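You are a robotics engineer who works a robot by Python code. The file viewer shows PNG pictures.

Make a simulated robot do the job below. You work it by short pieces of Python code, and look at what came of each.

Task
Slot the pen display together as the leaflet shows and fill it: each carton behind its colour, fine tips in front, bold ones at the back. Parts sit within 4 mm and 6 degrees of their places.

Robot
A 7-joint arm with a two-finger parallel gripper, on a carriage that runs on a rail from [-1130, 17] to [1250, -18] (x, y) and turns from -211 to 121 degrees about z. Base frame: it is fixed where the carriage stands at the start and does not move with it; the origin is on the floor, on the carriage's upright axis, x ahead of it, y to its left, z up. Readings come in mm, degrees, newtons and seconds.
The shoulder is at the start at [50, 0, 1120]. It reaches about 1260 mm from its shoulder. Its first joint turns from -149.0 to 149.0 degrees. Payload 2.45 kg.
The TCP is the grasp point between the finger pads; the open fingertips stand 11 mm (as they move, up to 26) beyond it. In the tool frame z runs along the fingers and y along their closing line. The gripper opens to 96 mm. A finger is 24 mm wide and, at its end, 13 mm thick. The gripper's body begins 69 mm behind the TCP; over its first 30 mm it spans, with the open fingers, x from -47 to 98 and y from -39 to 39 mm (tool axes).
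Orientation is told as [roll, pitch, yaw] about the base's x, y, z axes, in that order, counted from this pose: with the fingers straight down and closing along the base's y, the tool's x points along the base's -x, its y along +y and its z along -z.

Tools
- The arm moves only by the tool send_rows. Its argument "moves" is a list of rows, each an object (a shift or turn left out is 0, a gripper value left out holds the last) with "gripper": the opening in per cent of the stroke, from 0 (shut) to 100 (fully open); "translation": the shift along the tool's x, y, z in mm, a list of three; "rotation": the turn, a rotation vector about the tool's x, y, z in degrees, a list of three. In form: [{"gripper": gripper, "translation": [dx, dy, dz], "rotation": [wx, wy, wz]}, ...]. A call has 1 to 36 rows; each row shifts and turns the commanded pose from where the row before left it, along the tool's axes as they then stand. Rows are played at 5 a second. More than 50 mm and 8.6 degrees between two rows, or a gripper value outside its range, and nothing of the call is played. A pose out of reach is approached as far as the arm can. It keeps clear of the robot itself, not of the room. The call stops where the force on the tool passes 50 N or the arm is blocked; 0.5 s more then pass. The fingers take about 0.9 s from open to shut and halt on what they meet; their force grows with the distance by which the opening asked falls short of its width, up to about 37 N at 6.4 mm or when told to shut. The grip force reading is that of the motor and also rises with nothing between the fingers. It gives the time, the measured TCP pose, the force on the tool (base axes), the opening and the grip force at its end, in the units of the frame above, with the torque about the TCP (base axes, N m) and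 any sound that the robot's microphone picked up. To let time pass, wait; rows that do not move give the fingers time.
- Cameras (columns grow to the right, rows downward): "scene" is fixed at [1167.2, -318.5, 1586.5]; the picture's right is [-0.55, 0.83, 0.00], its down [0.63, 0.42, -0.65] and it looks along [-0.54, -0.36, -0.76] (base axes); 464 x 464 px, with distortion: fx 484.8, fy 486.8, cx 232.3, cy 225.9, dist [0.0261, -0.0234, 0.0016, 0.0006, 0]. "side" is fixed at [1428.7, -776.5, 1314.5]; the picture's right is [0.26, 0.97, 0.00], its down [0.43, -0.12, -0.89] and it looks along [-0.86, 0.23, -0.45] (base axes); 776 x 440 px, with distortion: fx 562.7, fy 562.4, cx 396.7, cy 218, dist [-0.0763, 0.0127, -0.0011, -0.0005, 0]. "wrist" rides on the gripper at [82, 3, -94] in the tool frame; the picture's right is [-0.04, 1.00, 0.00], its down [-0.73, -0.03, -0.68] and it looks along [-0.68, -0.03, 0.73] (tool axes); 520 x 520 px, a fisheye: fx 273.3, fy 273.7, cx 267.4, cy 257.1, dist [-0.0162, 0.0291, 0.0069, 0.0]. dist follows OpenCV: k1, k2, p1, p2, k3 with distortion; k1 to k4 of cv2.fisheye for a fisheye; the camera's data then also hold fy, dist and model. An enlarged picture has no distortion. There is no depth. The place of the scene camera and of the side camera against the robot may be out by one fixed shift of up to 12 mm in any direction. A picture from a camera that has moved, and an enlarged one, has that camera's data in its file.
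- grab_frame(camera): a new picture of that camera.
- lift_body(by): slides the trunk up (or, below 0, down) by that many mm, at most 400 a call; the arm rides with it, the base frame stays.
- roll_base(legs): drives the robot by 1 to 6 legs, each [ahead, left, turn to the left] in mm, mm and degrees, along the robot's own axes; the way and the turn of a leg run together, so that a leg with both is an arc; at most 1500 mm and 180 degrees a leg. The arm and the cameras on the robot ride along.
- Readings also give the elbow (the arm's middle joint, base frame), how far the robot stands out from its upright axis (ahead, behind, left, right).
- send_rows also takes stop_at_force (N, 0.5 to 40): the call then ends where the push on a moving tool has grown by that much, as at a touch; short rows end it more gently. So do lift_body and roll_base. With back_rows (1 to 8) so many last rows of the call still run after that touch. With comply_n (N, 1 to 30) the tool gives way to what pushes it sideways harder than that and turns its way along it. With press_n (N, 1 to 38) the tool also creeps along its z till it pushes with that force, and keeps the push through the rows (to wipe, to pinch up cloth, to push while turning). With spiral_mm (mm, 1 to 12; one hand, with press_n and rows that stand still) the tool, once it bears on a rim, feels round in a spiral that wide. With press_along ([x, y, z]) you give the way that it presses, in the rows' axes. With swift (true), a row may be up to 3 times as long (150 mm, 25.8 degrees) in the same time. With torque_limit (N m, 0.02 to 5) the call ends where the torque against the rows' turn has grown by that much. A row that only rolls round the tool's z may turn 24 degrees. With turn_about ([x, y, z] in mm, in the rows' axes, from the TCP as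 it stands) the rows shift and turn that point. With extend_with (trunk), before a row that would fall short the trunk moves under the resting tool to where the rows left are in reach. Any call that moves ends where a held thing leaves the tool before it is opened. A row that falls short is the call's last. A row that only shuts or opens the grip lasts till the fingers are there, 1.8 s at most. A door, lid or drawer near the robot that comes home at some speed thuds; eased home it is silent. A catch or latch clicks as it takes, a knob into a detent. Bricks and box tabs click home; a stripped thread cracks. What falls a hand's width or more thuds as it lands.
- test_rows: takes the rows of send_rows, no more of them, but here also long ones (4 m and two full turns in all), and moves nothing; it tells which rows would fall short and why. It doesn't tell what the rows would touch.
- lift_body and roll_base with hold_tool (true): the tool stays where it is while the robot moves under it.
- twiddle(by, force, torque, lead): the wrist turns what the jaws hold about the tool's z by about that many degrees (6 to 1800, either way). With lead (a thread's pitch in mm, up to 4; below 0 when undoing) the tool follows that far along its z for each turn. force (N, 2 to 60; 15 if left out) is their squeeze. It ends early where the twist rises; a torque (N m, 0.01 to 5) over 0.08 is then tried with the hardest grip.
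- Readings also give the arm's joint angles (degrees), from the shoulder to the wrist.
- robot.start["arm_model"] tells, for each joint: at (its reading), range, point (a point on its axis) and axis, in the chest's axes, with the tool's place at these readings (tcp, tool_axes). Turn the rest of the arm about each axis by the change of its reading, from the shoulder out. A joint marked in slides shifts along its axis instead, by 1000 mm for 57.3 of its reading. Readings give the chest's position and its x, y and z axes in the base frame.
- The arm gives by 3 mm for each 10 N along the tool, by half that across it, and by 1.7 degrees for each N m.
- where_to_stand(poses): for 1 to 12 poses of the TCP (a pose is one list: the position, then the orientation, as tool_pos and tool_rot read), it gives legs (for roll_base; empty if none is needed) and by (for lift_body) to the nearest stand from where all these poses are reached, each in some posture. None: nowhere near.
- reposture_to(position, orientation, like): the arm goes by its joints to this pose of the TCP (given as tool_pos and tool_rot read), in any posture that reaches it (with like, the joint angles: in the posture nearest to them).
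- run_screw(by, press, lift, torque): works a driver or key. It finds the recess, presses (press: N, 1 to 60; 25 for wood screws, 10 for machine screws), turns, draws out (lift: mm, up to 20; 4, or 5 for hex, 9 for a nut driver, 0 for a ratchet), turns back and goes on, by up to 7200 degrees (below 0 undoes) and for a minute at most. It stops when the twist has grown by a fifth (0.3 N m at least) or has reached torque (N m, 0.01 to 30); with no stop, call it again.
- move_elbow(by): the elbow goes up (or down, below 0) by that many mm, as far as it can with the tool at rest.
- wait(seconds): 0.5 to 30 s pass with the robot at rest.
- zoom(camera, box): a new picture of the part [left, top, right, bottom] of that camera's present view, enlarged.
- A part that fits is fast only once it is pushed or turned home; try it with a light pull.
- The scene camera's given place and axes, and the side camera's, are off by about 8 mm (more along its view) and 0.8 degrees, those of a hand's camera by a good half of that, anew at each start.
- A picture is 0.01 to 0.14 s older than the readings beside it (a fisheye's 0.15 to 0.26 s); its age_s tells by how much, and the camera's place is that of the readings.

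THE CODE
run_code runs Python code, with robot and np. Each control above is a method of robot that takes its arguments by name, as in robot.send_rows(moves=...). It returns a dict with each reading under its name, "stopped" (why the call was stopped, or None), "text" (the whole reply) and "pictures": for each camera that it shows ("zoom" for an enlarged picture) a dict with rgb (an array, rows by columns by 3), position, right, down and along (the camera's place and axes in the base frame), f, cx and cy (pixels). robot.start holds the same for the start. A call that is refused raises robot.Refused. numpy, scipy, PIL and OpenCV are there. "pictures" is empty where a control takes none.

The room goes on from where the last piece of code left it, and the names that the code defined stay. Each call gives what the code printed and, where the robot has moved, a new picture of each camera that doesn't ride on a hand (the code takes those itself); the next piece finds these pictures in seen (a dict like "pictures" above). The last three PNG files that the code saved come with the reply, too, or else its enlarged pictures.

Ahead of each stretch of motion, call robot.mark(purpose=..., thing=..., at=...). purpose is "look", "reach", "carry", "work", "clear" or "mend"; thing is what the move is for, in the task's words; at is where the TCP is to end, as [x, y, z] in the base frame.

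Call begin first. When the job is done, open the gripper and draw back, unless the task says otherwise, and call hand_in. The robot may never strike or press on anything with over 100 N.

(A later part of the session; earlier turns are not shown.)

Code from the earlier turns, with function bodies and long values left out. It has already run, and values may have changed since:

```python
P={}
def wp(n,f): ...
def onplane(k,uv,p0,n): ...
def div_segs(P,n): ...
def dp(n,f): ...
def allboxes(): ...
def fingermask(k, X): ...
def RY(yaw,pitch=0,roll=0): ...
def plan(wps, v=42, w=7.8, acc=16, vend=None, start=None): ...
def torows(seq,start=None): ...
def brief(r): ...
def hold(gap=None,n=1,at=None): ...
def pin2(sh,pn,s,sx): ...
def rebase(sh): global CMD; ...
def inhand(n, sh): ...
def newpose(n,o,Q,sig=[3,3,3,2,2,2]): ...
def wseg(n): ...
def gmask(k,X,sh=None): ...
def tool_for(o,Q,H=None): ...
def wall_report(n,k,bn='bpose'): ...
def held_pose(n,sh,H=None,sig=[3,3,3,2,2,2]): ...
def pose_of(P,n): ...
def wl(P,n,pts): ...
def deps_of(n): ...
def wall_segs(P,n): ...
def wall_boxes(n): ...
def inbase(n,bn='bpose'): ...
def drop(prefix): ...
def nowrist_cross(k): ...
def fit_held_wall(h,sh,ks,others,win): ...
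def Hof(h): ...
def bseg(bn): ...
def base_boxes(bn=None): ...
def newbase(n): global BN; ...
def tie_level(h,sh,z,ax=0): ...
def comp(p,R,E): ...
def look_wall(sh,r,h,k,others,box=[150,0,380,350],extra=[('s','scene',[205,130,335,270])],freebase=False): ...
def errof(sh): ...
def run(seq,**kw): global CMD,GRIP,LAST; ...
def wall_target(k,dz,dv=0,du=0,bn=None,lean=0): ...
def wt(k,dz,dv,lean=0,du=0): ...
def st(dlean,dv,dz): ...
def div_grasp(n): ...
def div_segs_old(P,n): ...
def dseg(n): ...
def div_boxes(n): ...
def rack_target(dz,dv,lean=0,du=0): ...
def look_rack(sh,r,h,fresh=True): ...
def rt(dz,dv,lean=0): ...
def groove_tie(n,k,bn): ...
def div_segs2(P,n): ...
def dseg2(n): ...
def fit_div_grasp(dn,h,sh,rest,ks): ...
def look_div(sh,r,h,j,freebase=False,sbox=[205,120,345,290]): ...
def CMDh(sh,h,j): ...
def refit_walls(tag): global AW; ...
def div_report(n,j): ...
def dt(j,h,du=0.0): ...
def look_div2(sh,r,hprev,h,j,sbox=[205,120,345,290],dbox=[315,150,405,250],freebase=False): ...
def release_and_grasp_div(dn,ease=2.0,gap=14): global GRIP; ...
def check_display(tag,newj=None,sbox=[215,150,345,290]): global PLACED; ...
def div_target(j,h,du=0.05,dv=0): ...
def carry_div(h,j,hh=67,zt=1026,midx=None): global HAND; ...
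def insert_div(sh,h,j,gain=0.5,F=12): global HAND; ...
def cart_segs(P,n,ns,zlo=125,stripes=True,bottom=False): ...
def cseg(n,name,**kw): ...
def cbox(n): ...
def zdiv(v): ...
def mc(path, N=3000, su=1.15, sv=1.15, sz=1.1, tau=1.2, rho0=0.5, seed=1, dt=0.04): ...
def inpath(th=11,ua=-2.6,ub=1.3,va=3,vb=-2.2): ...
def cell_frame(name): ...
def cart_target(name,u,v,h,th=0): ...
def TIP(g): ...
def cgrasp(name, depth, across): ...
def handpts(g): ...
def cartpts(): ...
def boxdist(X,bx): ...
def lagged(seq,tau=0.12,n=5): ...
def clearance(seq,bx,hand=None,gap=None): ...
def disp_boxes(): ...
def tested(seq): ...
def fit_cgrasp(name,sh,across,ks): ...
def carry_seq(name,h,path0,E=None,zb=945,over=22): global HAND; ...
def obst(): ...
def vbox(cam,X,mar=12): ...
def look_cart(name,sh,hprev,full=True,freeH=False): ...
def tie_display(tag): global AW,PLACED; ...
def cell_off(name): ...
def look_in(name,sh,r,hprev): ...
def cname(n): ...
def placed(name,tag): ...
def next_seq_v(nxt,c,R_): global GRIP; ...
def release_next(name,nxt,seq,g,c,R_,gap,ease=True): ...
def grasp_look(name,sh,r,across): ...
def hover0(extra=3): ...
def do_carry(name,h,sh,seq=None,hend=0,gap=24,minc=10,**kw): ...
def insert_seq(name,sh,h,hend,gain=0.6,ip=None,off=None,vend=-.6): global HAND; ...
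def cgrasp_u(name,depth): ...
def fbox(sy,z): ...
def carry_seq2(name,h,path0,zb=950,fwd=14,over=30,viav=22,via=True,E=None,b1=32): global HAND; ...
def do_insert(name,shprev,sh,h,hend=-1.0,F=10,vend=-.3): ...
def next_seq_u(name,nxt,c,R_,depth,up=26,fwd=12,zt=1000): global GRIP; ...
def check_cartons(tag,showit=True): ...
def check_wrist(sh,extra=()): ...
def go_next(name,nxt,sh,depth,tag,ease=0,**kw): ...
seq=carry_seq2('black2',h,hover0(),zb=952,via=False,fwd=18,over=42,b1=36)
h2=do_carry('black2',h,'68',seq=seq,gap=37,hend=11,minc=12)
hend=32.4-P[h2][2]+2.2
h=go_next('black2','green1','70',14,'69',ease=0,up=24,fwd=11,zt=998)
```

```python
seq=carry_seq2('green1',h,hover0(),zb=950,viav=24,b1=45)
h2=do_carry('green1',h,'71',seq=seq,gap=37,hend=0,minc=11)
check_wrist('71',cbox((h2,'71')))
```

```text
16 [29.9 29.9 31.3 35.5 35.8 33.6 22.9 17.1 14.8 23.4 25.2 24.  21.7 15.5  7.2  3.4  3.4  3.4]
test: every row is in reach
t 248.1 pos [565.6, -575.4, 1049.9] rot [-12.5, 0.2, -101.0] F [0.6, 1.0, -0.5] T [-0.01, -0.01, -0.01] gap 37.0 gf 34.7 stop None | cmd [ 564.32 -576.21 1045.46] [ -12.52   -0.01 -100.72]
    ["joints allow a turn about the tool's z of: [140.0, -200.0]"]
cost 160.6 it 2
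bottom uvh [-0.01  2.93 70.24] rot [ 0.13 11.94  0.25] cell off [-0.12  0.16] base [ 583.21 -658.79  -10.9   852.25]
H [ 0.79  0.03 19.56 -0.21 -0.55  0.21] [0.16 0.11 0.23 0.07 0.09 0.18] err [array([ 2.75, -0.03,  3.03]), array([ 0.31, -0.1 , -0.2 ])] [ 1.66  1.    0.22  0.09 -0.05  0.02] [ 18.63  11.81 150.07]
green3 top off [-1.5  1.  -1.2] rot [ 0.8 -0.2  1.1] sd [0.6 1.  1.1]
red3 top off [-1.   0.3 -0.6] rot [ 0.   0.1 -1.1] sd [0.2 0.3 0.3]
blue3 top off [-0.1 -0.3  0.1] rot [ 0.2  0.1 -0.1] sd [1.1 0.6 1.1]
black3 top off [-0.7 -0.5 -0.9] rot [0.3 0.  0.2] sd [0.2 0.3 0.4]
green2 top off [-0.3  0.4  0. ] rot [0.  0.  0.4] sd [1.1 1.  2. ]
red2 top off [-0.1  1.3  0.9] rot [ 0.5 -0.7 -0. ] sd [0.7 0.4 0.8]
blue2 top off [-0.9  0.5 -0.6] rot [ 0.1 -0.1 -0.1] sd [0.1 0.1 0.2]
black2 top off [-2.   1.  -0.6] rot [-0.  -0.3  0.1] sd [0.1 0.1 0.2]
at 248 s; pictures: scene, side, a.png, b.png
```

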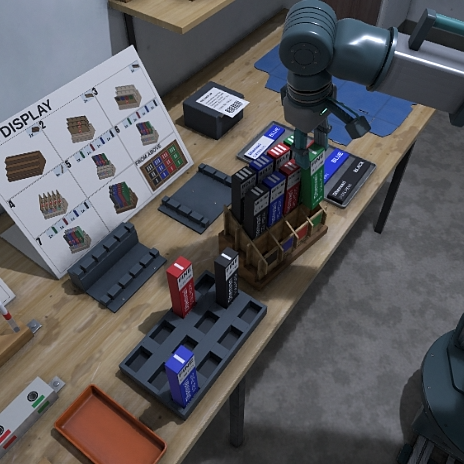

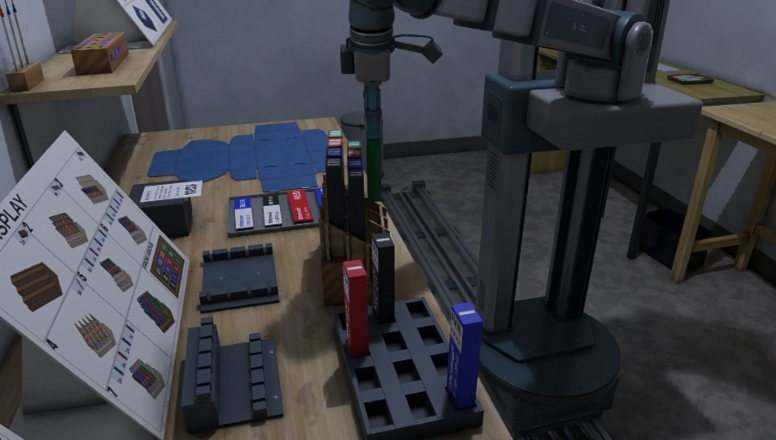

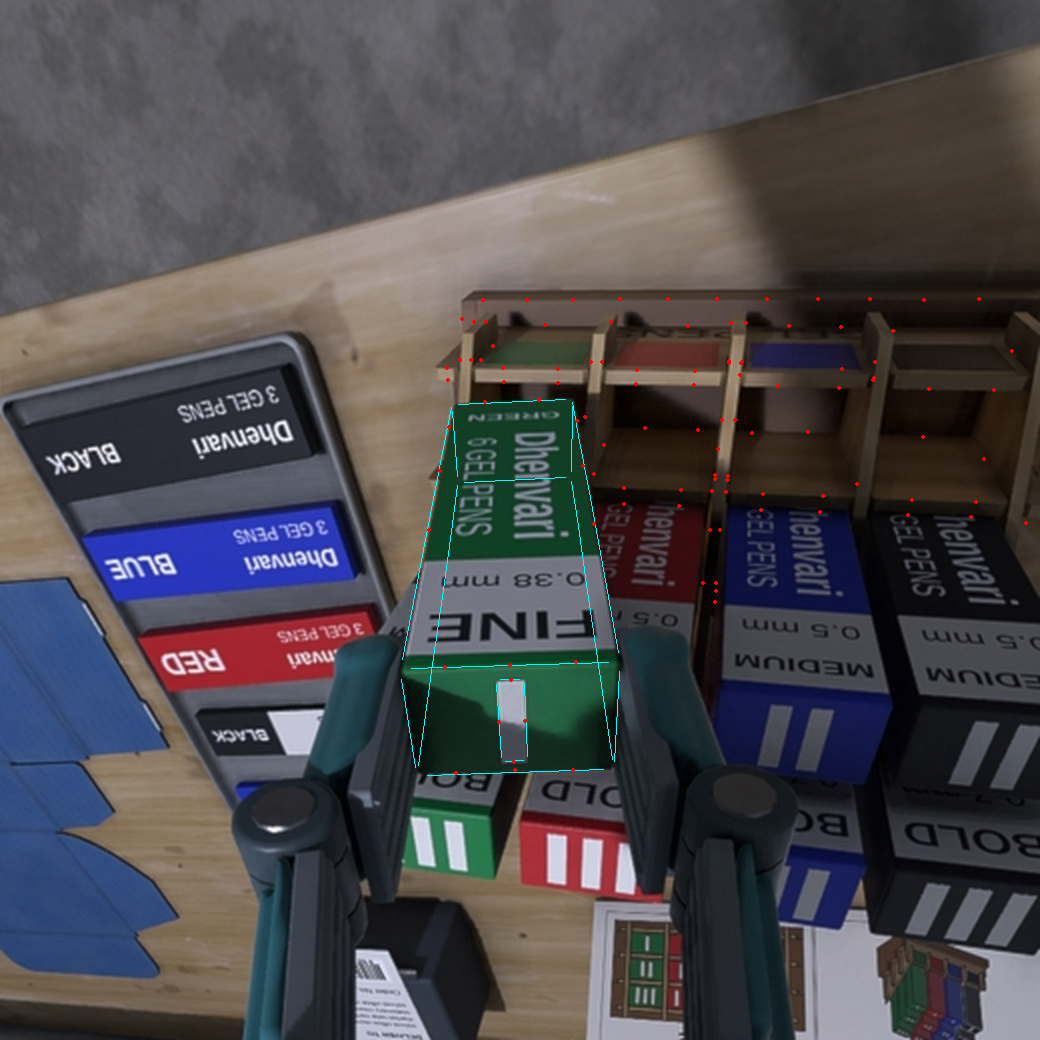

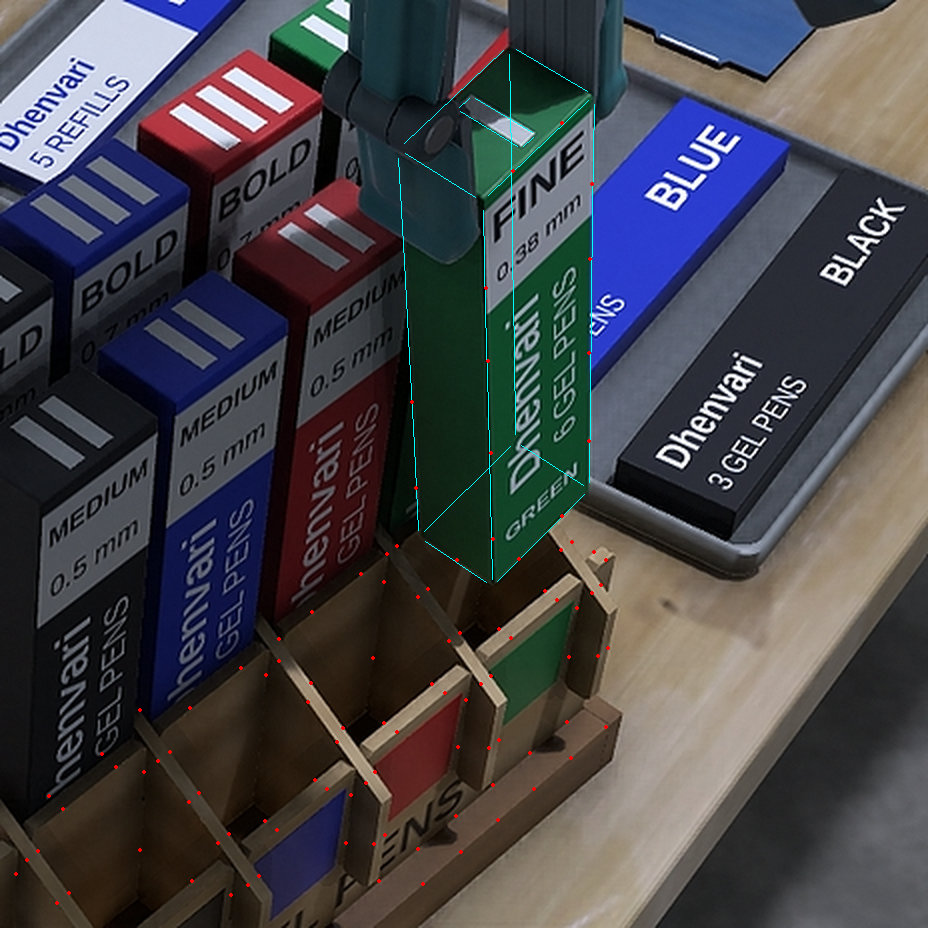

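```python
r,h3,b=do_insert('green1','71','72',h2,hend=-1.0,F=10,vend=0.0)
```

```text
test: every row is in reach
t 252.9 pos [532.3, -571.2, 981.0] rot [-0.7, 0.0, -101.3] F [-0.4, -0.8, 4.4] T [-0.1, 0.09, -0.01] gap 37.0 gf 35.4 stop None | cmd [ 531.1  -572.53  977.95] [  -0.55    0.13 -101.06]
    ["joints allow a turn about the tool's z of: [140.0, -200.0]"]
cost 116.3 it 2
bottom uvh [-0.89  1.48 -0.47] rot [0.01 0.26 0.04] cell off [0.06 0.44] base [ 583.36 -658.92  -10.84  852.25]
H [ 0.8  -0.01 19.53  0.05 -0.51  0.35] [0.16 0.11 0.23 0.12 0.12 0.16] err [array([1.25, 1.69, 3.51]), array([-0.12,  0.24, -0.09])] [ 0.33  0.29  0.41  0.02 -0.04 -0.03] [ 18.63  11.81 150.07]
at 253 s; pictures: scene, side, b.png, c.png
```

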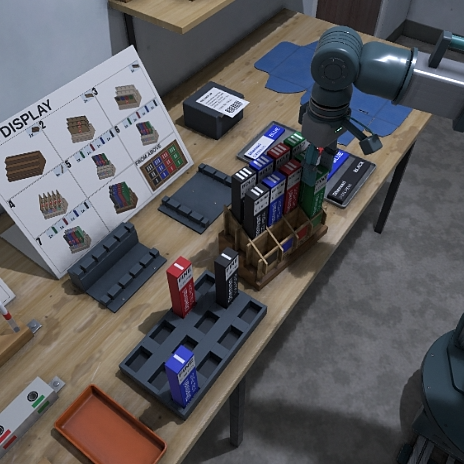

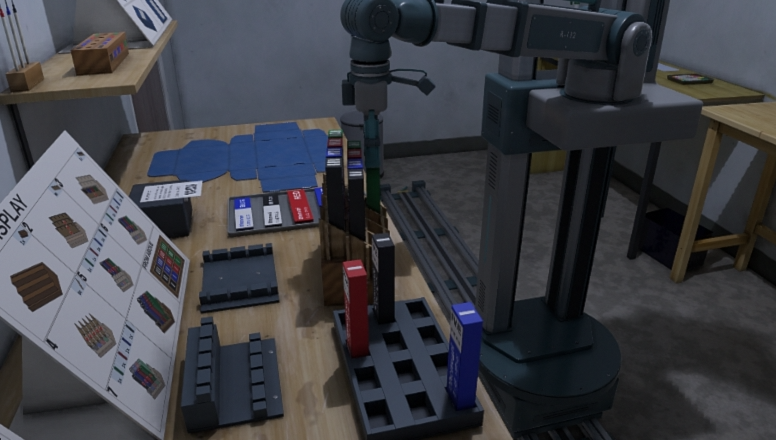

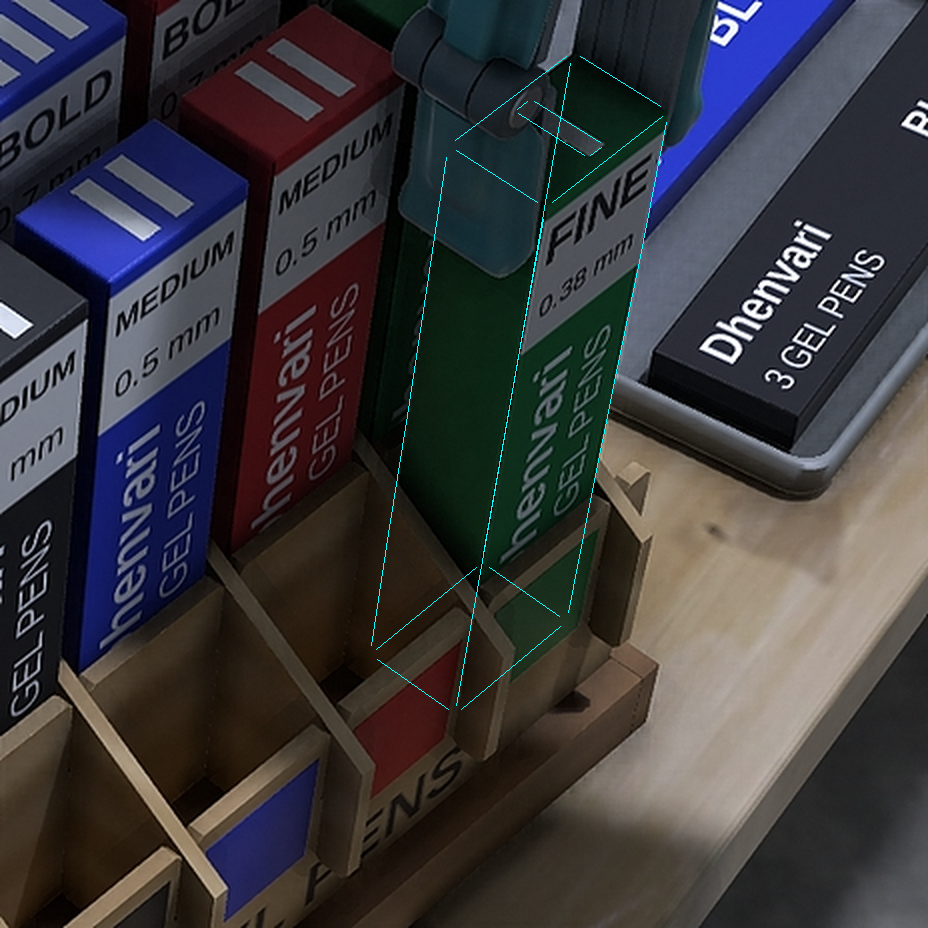

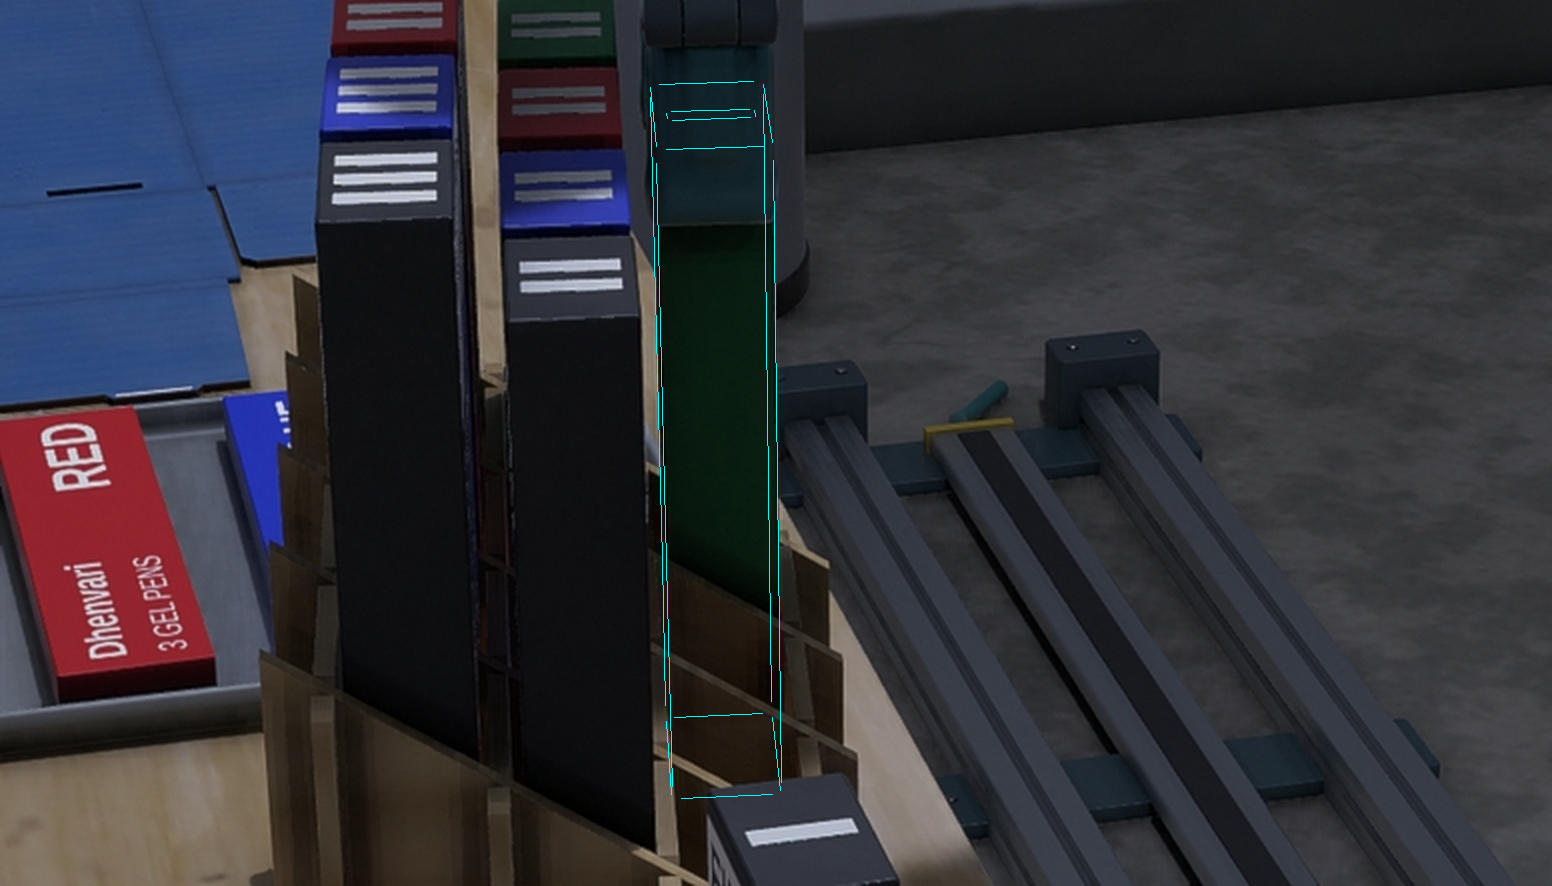

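```python
h=go_next('green1','red1','73',11,'72',ease=1.0,up=42,fwd=15,zt=1002)
```

```text
13 [ 4.2  4.2 10.2 18.8 20.4 19.3 14.1 13.3 43.9 26.5  7.4  4.3  4.5  4.9  4.9]
test: every row is in reach
t 254.2 pos [531.4, -571.7, 981.6] rot [-0.7, 0.1, -101.3] F [0.1, 0.2, -0.1] T [0.03, 0.01, 0.0] gap 48.3 gf 0.0 stop None | cmd [ 531.1  -572.53  978.95] [  -0.55    0.13 -101.06]
    ["joints allow a turn about the tool's z of: [140.0, -200.0]"]
t 258.1 pos [828.8, -663.8, 949.4] rot [-0.1, 0.0, -91.2] F [0.4, -0.5, 1.0] T [0.0, 0.04, 0.01] gap 37.0 gf 36.5 stop None | cmd [ 828.74 -664.07  946.  ] [  0.     0.   -90.85]
    ['mean force: [0.15, -0.01, -0.03]', "joints allow a turn about the tool's z of: [130.0, -210.0]"]
cost 40.4 it 2
H [-0.89  0.12 21.71 -0.11 -0.07  0.01] [0.13 0.12 0.21 0.09 0.11 0.14] err [array([0.45, 0.28, 3.49]), array([ 0.11,  0.09, -0.29])] [-0.65  0.25 -0.36 -0.    0.02  0.01]
at 258 s; pictures: scene, side, a.png
```

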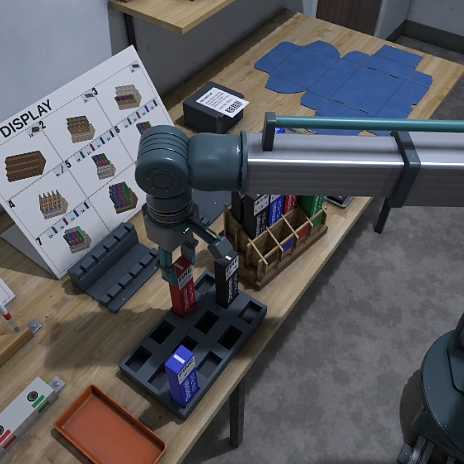

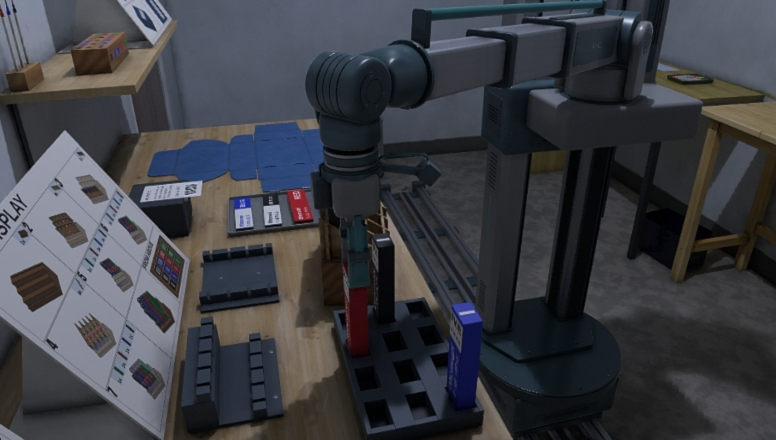

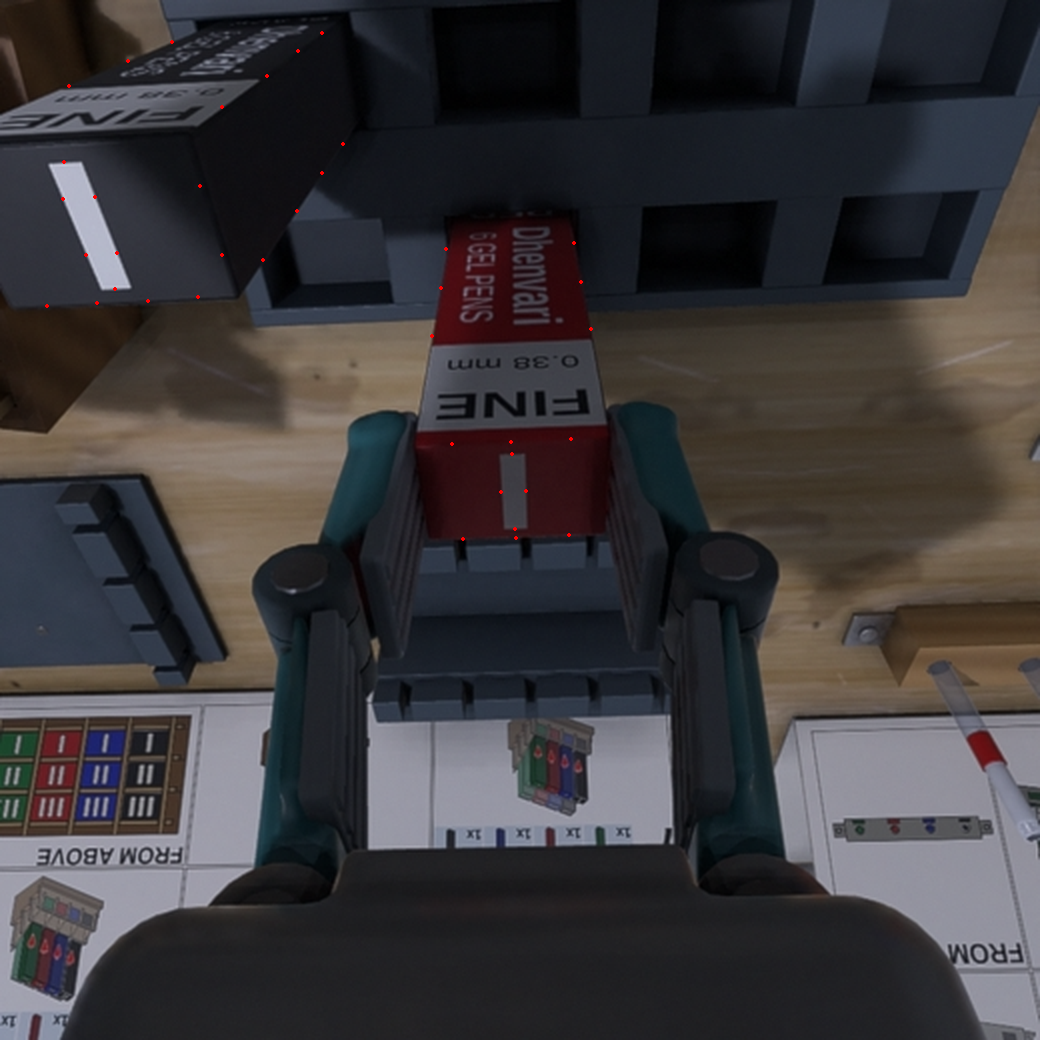

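```python
EM3=(np.array([1.8,0.0,2.6]),np.zeros(3))
seq=carry_seq2('red1',h,hover0(),zb=953,viav=24,b1=40)
h2=do_carry('red1',h,'74',seq=seq,gap=37,hend=12,minc=11)
```

```text
14 [29.6 29.6 32.5 37.3 34.1 19.1 19.7 16.9 22.2 24.4 18.6  7.3  4.4  3.3  3.3  3.3]
test: every row is in reach
t 261.3 pos [608.0, -580.6, 1050.3] rot [-12.1, 0.5, -101.0] F [-0.4, -0.5, -0.9] T [0.03, -0.02, 0.0] gap 37.0 gf 36.5 stop None | cmd [ 607.76 -582.89 1047.53] [ -12.07    0.1  -100.88]
    ["joints allow a turn about the tool's z of: [130.0, -200.0]"]
cost 125.6 it 2
bottom uvh [-3.58  4.67 68.78] rot [ 0.51 11.95  0.46] cell off [0.08 0.18] base [ 583.46 -658.73  -10.87  852.25]
H [-1.24  0.05 22.37 -0.22 -0.14  0.48] [0.15 0.11 0.22 0.07 0.09 0.18] err [array([0.65, 1.55, 2.29]), array([ 0.56, -0.08, -0.1 ])] [ 0.07  0.69  0.66  0.07 -0.    0.03] [ 18.63  11.81 150.07]
at 261 s; pictures: scene, side, a.png, b.png
```

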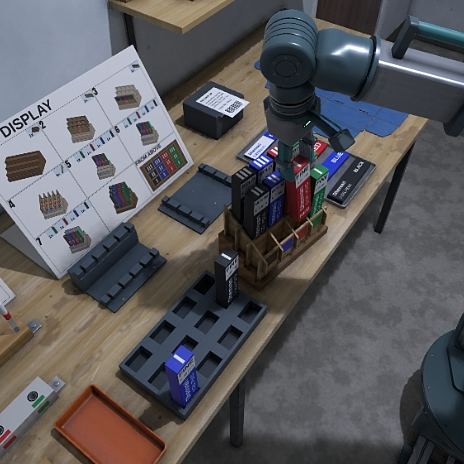

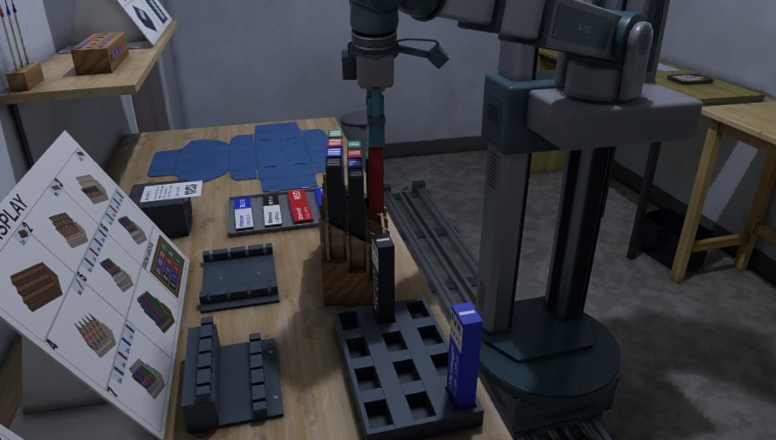

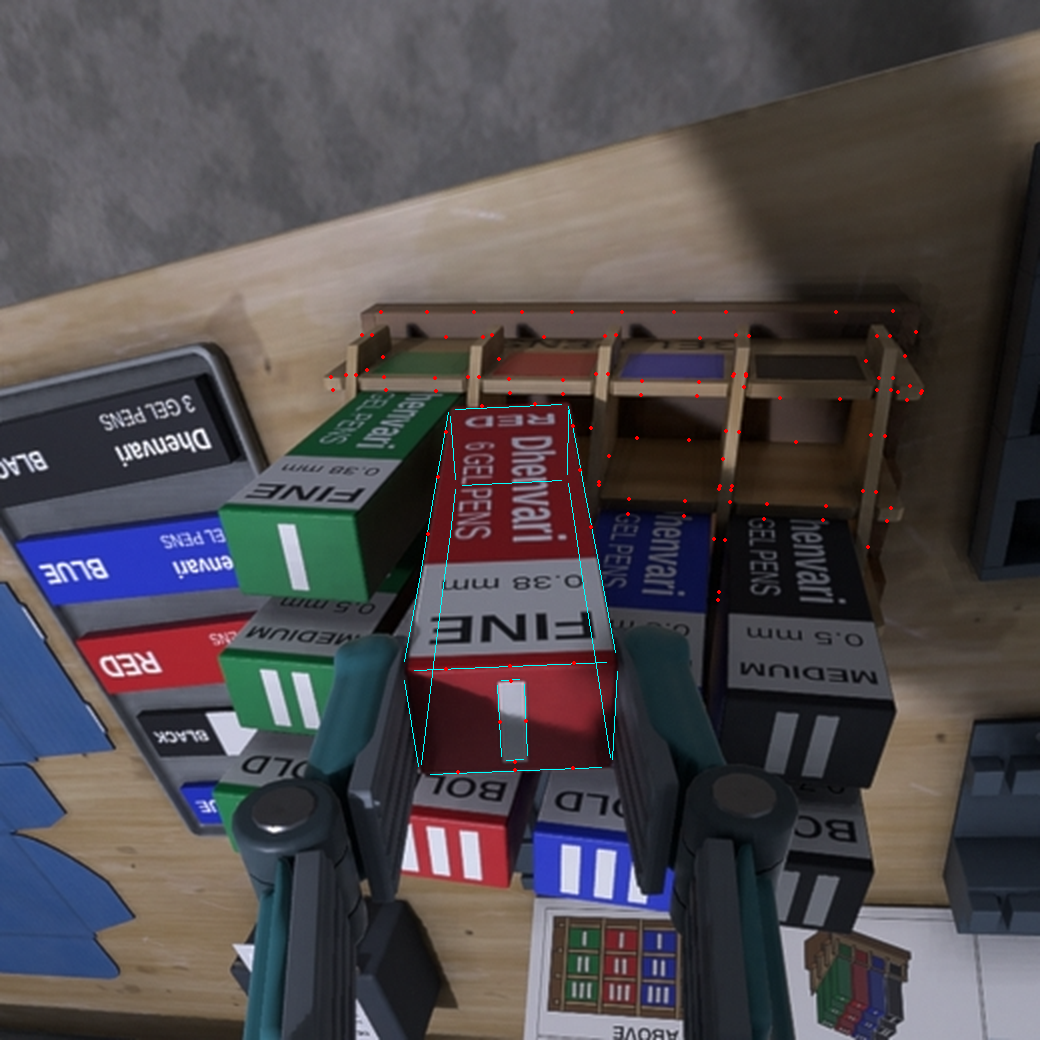

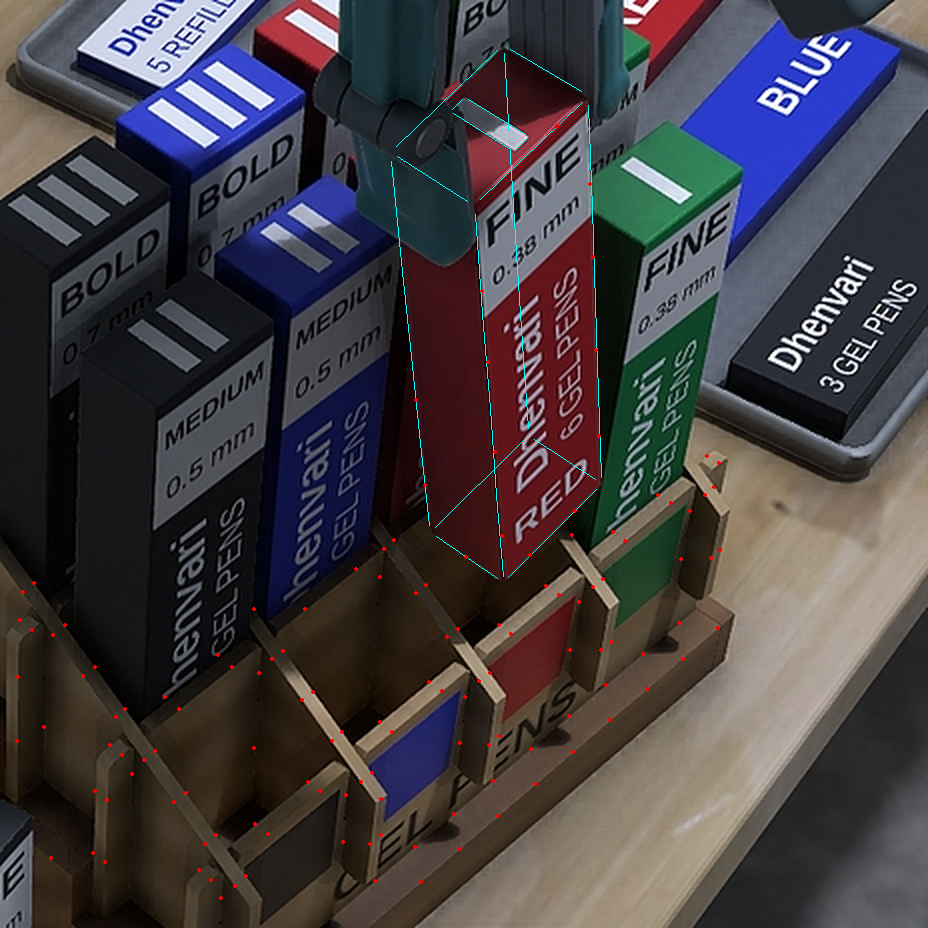

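```python
hend=32.4-P[h2][2]+2.2;print(hend)
r,h3,b=do_insert('red1','74','75',h2,hend=hend,F=9,vend=-0.2)
```

```text
12.234538956917586
test: every row is in reach
t 265.6 pos [576.7, -577.8, 997.1] rot [0.1, 0.1, -101.6] F [0.0, 0.8, 0.1] T [0.01, 0.01, -0.03] gap 37.0 gf 36.9 stop None | cmd [ 575.79 -579.47  994.18] [  -0.13    0.08 -101.33]
    ["joints allow a turn about the tool's z of: [130.0, -200.0]"]
cost 157.0 it 2
bottom uvh [ 0.34  0.84 12.69] rot [ 0.54 -0.45  0.01] cell off [0.04 0.06] base [ 583.95 -658.82  -10.91  852.25]
H [-1.15 -0.   22.07  0.36 -0.33  0.61] [0.15 0.12 0.23 0.12 0.13 0.16] err [array([0.01, 0.4 , 2.98]), array([ 0.05, -0.25, -0.18])] [-1.4   0.26 -0.21 -0.04  0.04  0.01] [ 18.63  11.81 150.07]
at 266 s; pictures: scene, side, b.png, c.png
```

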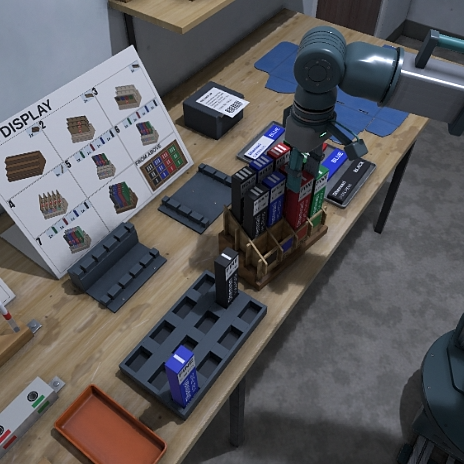

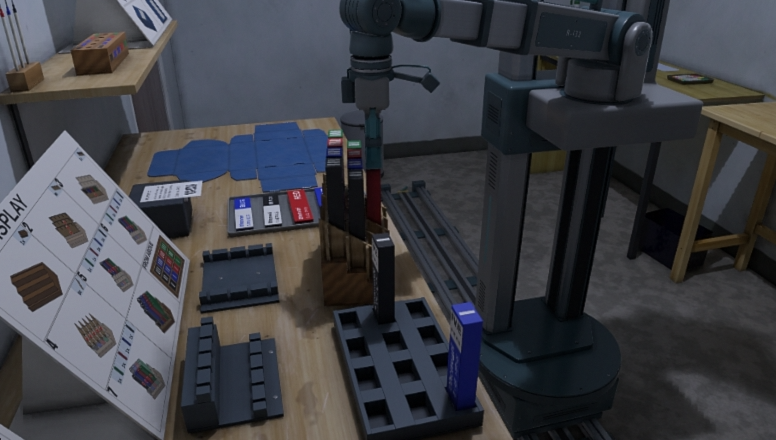

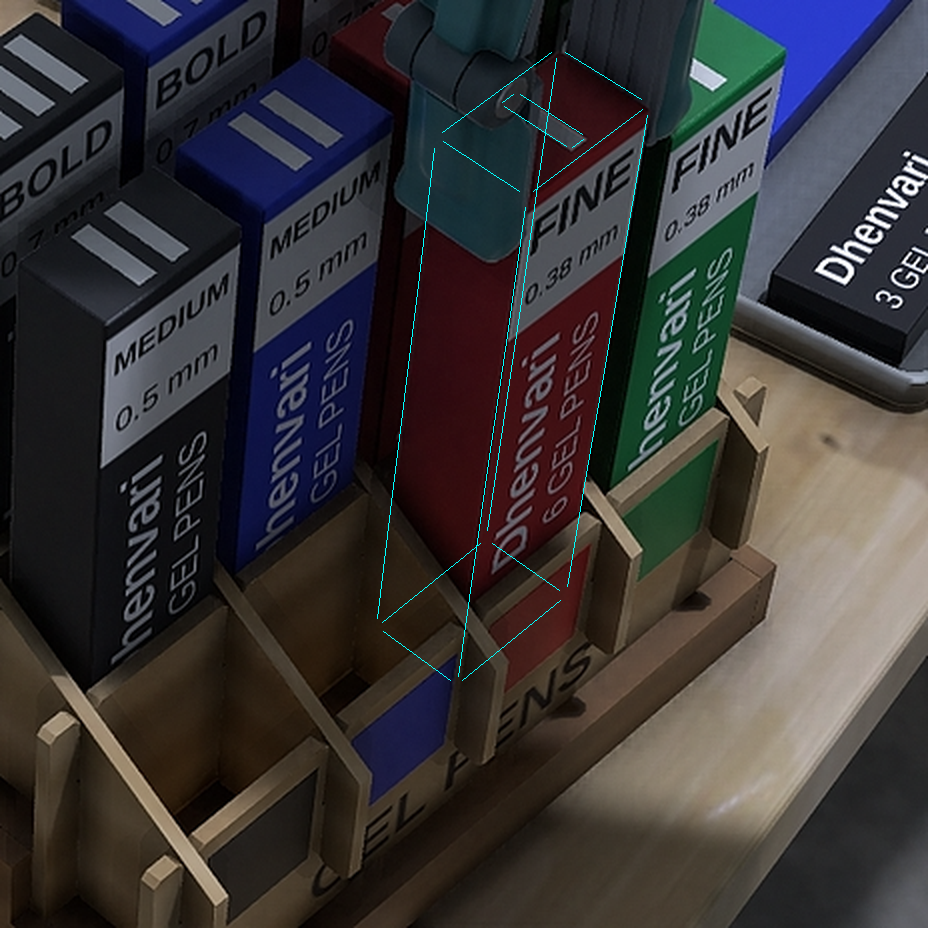

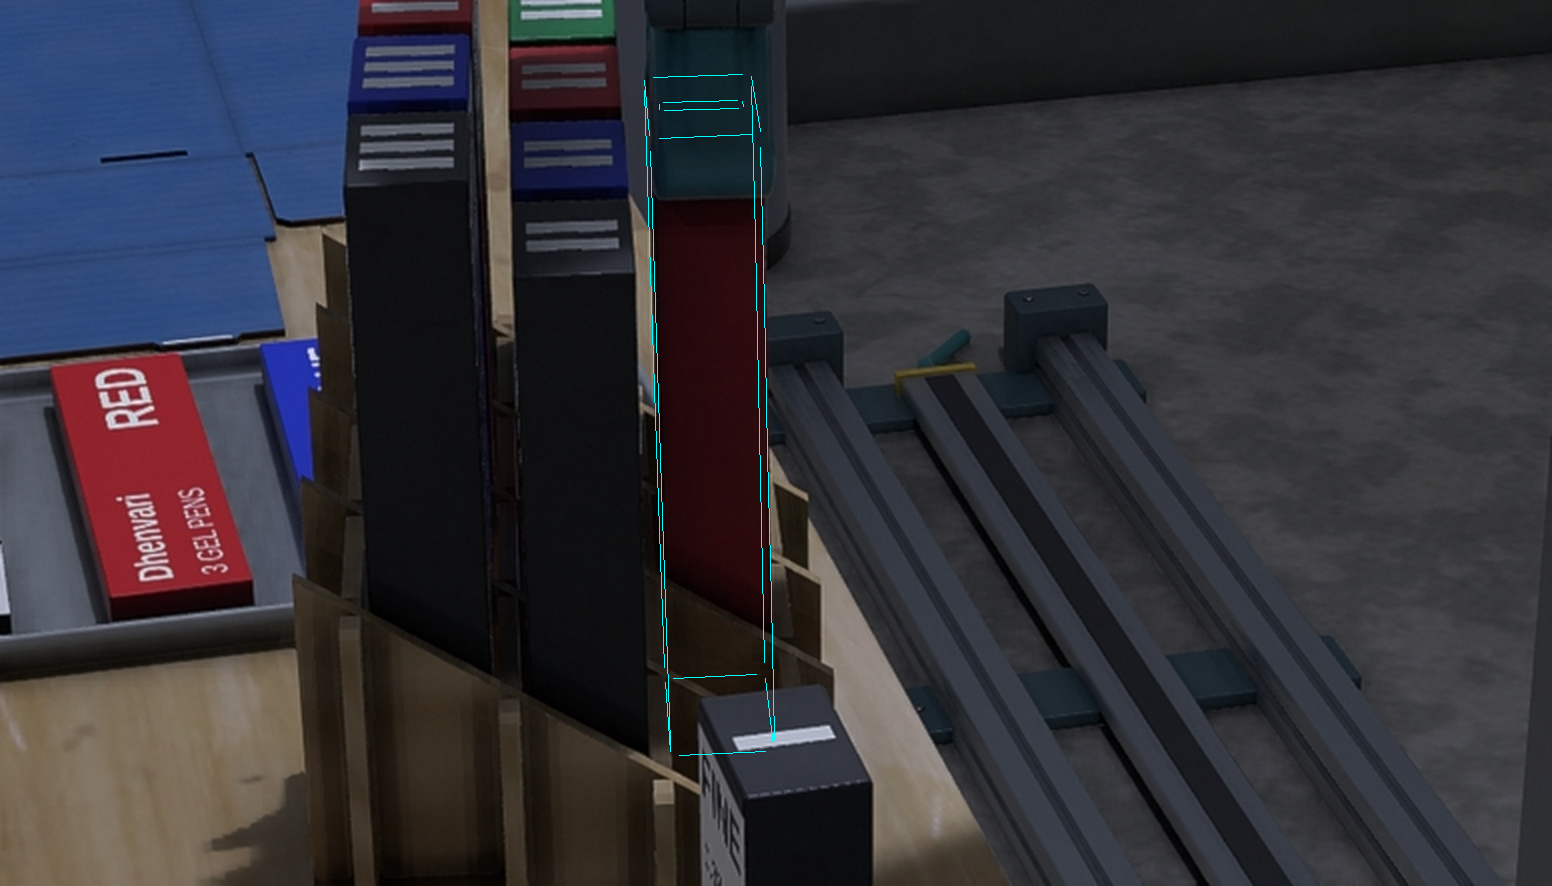

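```python
h=go_next('red1','blue1','76',11,'75',ease=0,up=24,fwd=11,zt=998)
```

```text
14 [ 1.2  6.9 16.9 21.2 27.1 40.7 51.4 53.4 44.2 40.4 25.3  6.9  4.   4.2  4.8  4.9]
test: every row is in reach
t 266.2 pos [576.8, -577.8, 997.1] rot [0.1, 0.1, -101.6] F [-0.6, 0.5, -0.5] T [0.0, -0.01, -0.01] gap 48.2 gf 0.1 stop None | cmd [ 575.79 -579.47  994.18] [  -0.13    0.08 -101.33]
    ['mean force: [0.03, -0.04, -0.56]', "joints allow a turn about the tool's z of: [130.0, -200.0]"]
t 270.1 pos [956.4, -562.0, 951.3] rot [-0.3, 0.2, -91.1] F [1.0, 0.1, -0.2] T [0.01, 0.04, -0.01] gap 37.3 gf 36.2 stop None | cmd [ 954.27 -562.06  946.  ] [  0.     0.   -90.85]
    ['mean force: [-0.09, -0.05, 0.12]', "joints allow a turn about the tool's z of: [120.0, -220.0]"]
cost 27.7 it 2
H [-0.44  0.08 22.41 -0.3   0.1  -0.35] [0.2  0.12 0.29 0.09 0.11 0.15] err [array([ 1.51, -0.02,  3.74]), array([ 0.22,  0.24, -0.22])] [ 0.01  0.08  0.74 -0.   -0.    0.  ]
at 270 s; pictures: scene, side, a.png
```

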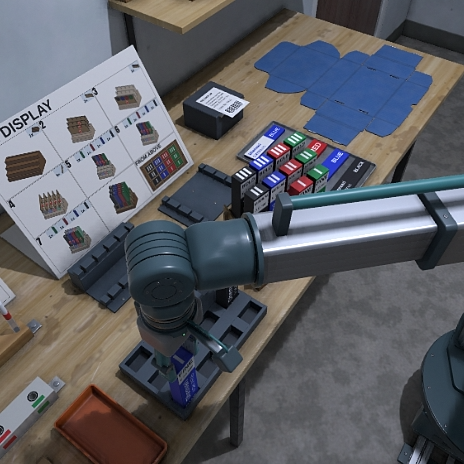

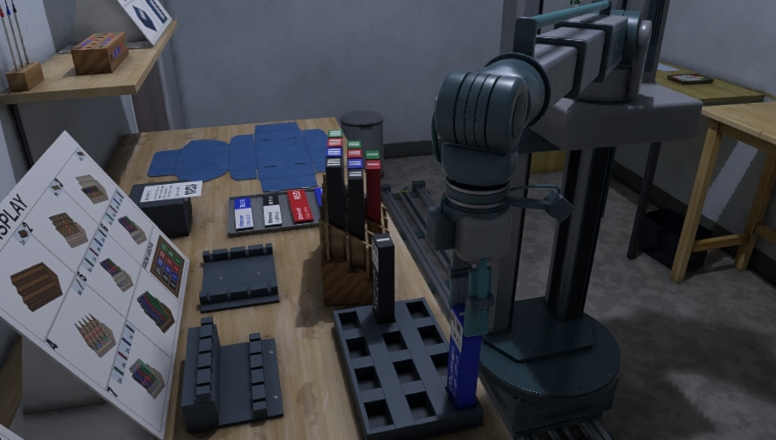

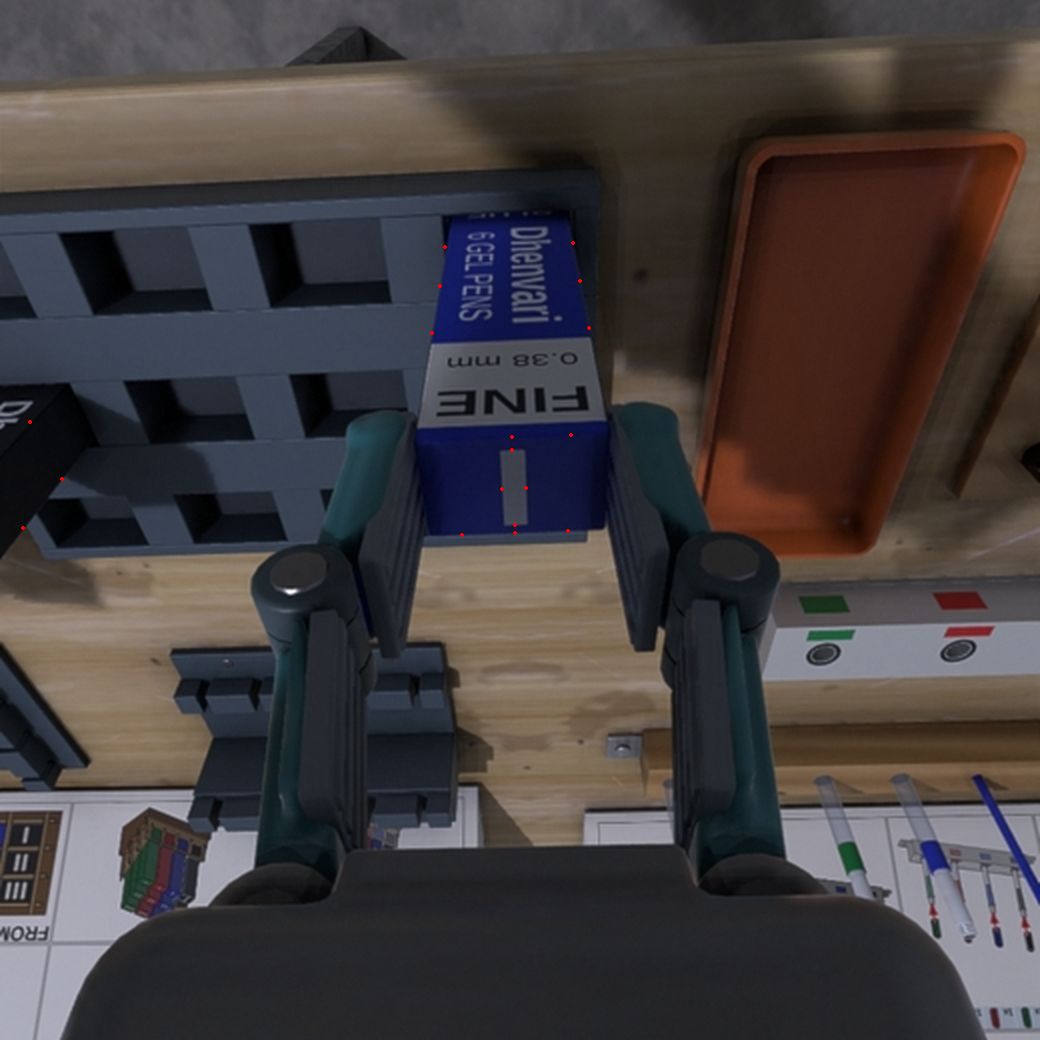

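```python
seq=carry_seq2('blue1',h,hover0(),zb=872,via=False,fwd=16,over=30,b1=42)
print([ (s[0].round(0).tolist()) for s in seq])
h2=do_carry('blue1',h,'77',seq=seq,gap=37,hend=12,minc=11)
```

```text
[[954.0, -562.0, 954.0], [954.0, -562.0, 976.0], [954.0, -562.0, 1012.0], [933.0, -563.0, 1047.0], [891.0, -565.0, 1055.0], [848.0, -568.0, 1059.0], [805.0, -570.0, 1063.0], [762.0, -572.0, 1068.0], [723.0, -574.0, 1071.0], [691.0, -576.0, 1075.0], [668.0, -579.0, 1073.0], [657.0, -585.0, 1061.0], [653.0, -590.0, 1052.0], [652.0, -592.0, 1048.0]]
14 [133.4 135.2 137.6 127.5  79.   35.7  20.   15.8  15.3  24.6  16.8   6.6   4.3   3.5   3.5   3.5]
test: every row is in reach
t 273.3 pos [653.5, -591.2, 1050.2] rot [-12.1, 0.7, -100.6] F [0.2, 0.6, -0.9] T [0.03, -0.01, 0.04] gap 37.3 gf 36.9 stop None | cmd [ 652.12 -591.78 1048.23] [ -11.9     0.36 -100.62]
    ["joints allow a turn about the tool's z of: [130.0, -210.0]"]
cost 132.2 it 2
bottom uvh [-3.17  4.05 68.31] rot [ 0.52 12.25  0.6 ] cell off [0.25 0.  ] base [ 583.72 -658.72  -10.89  852.25]
H [-0.85  0.1  23.14 -0.37  0.21  0.27] [0.15 0.11 0.22 0.06 0.08 0.18] err [array([1.28, 0.74, 1.73]), array([ 0.54,  0.05, -0.06])] [ 0.2  -0.03  1.23  0.06 -0.   -0.  ] [ 18.63  11.81 150.07]
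at 273 s; pictures: scene, side, a.png, b.png
```

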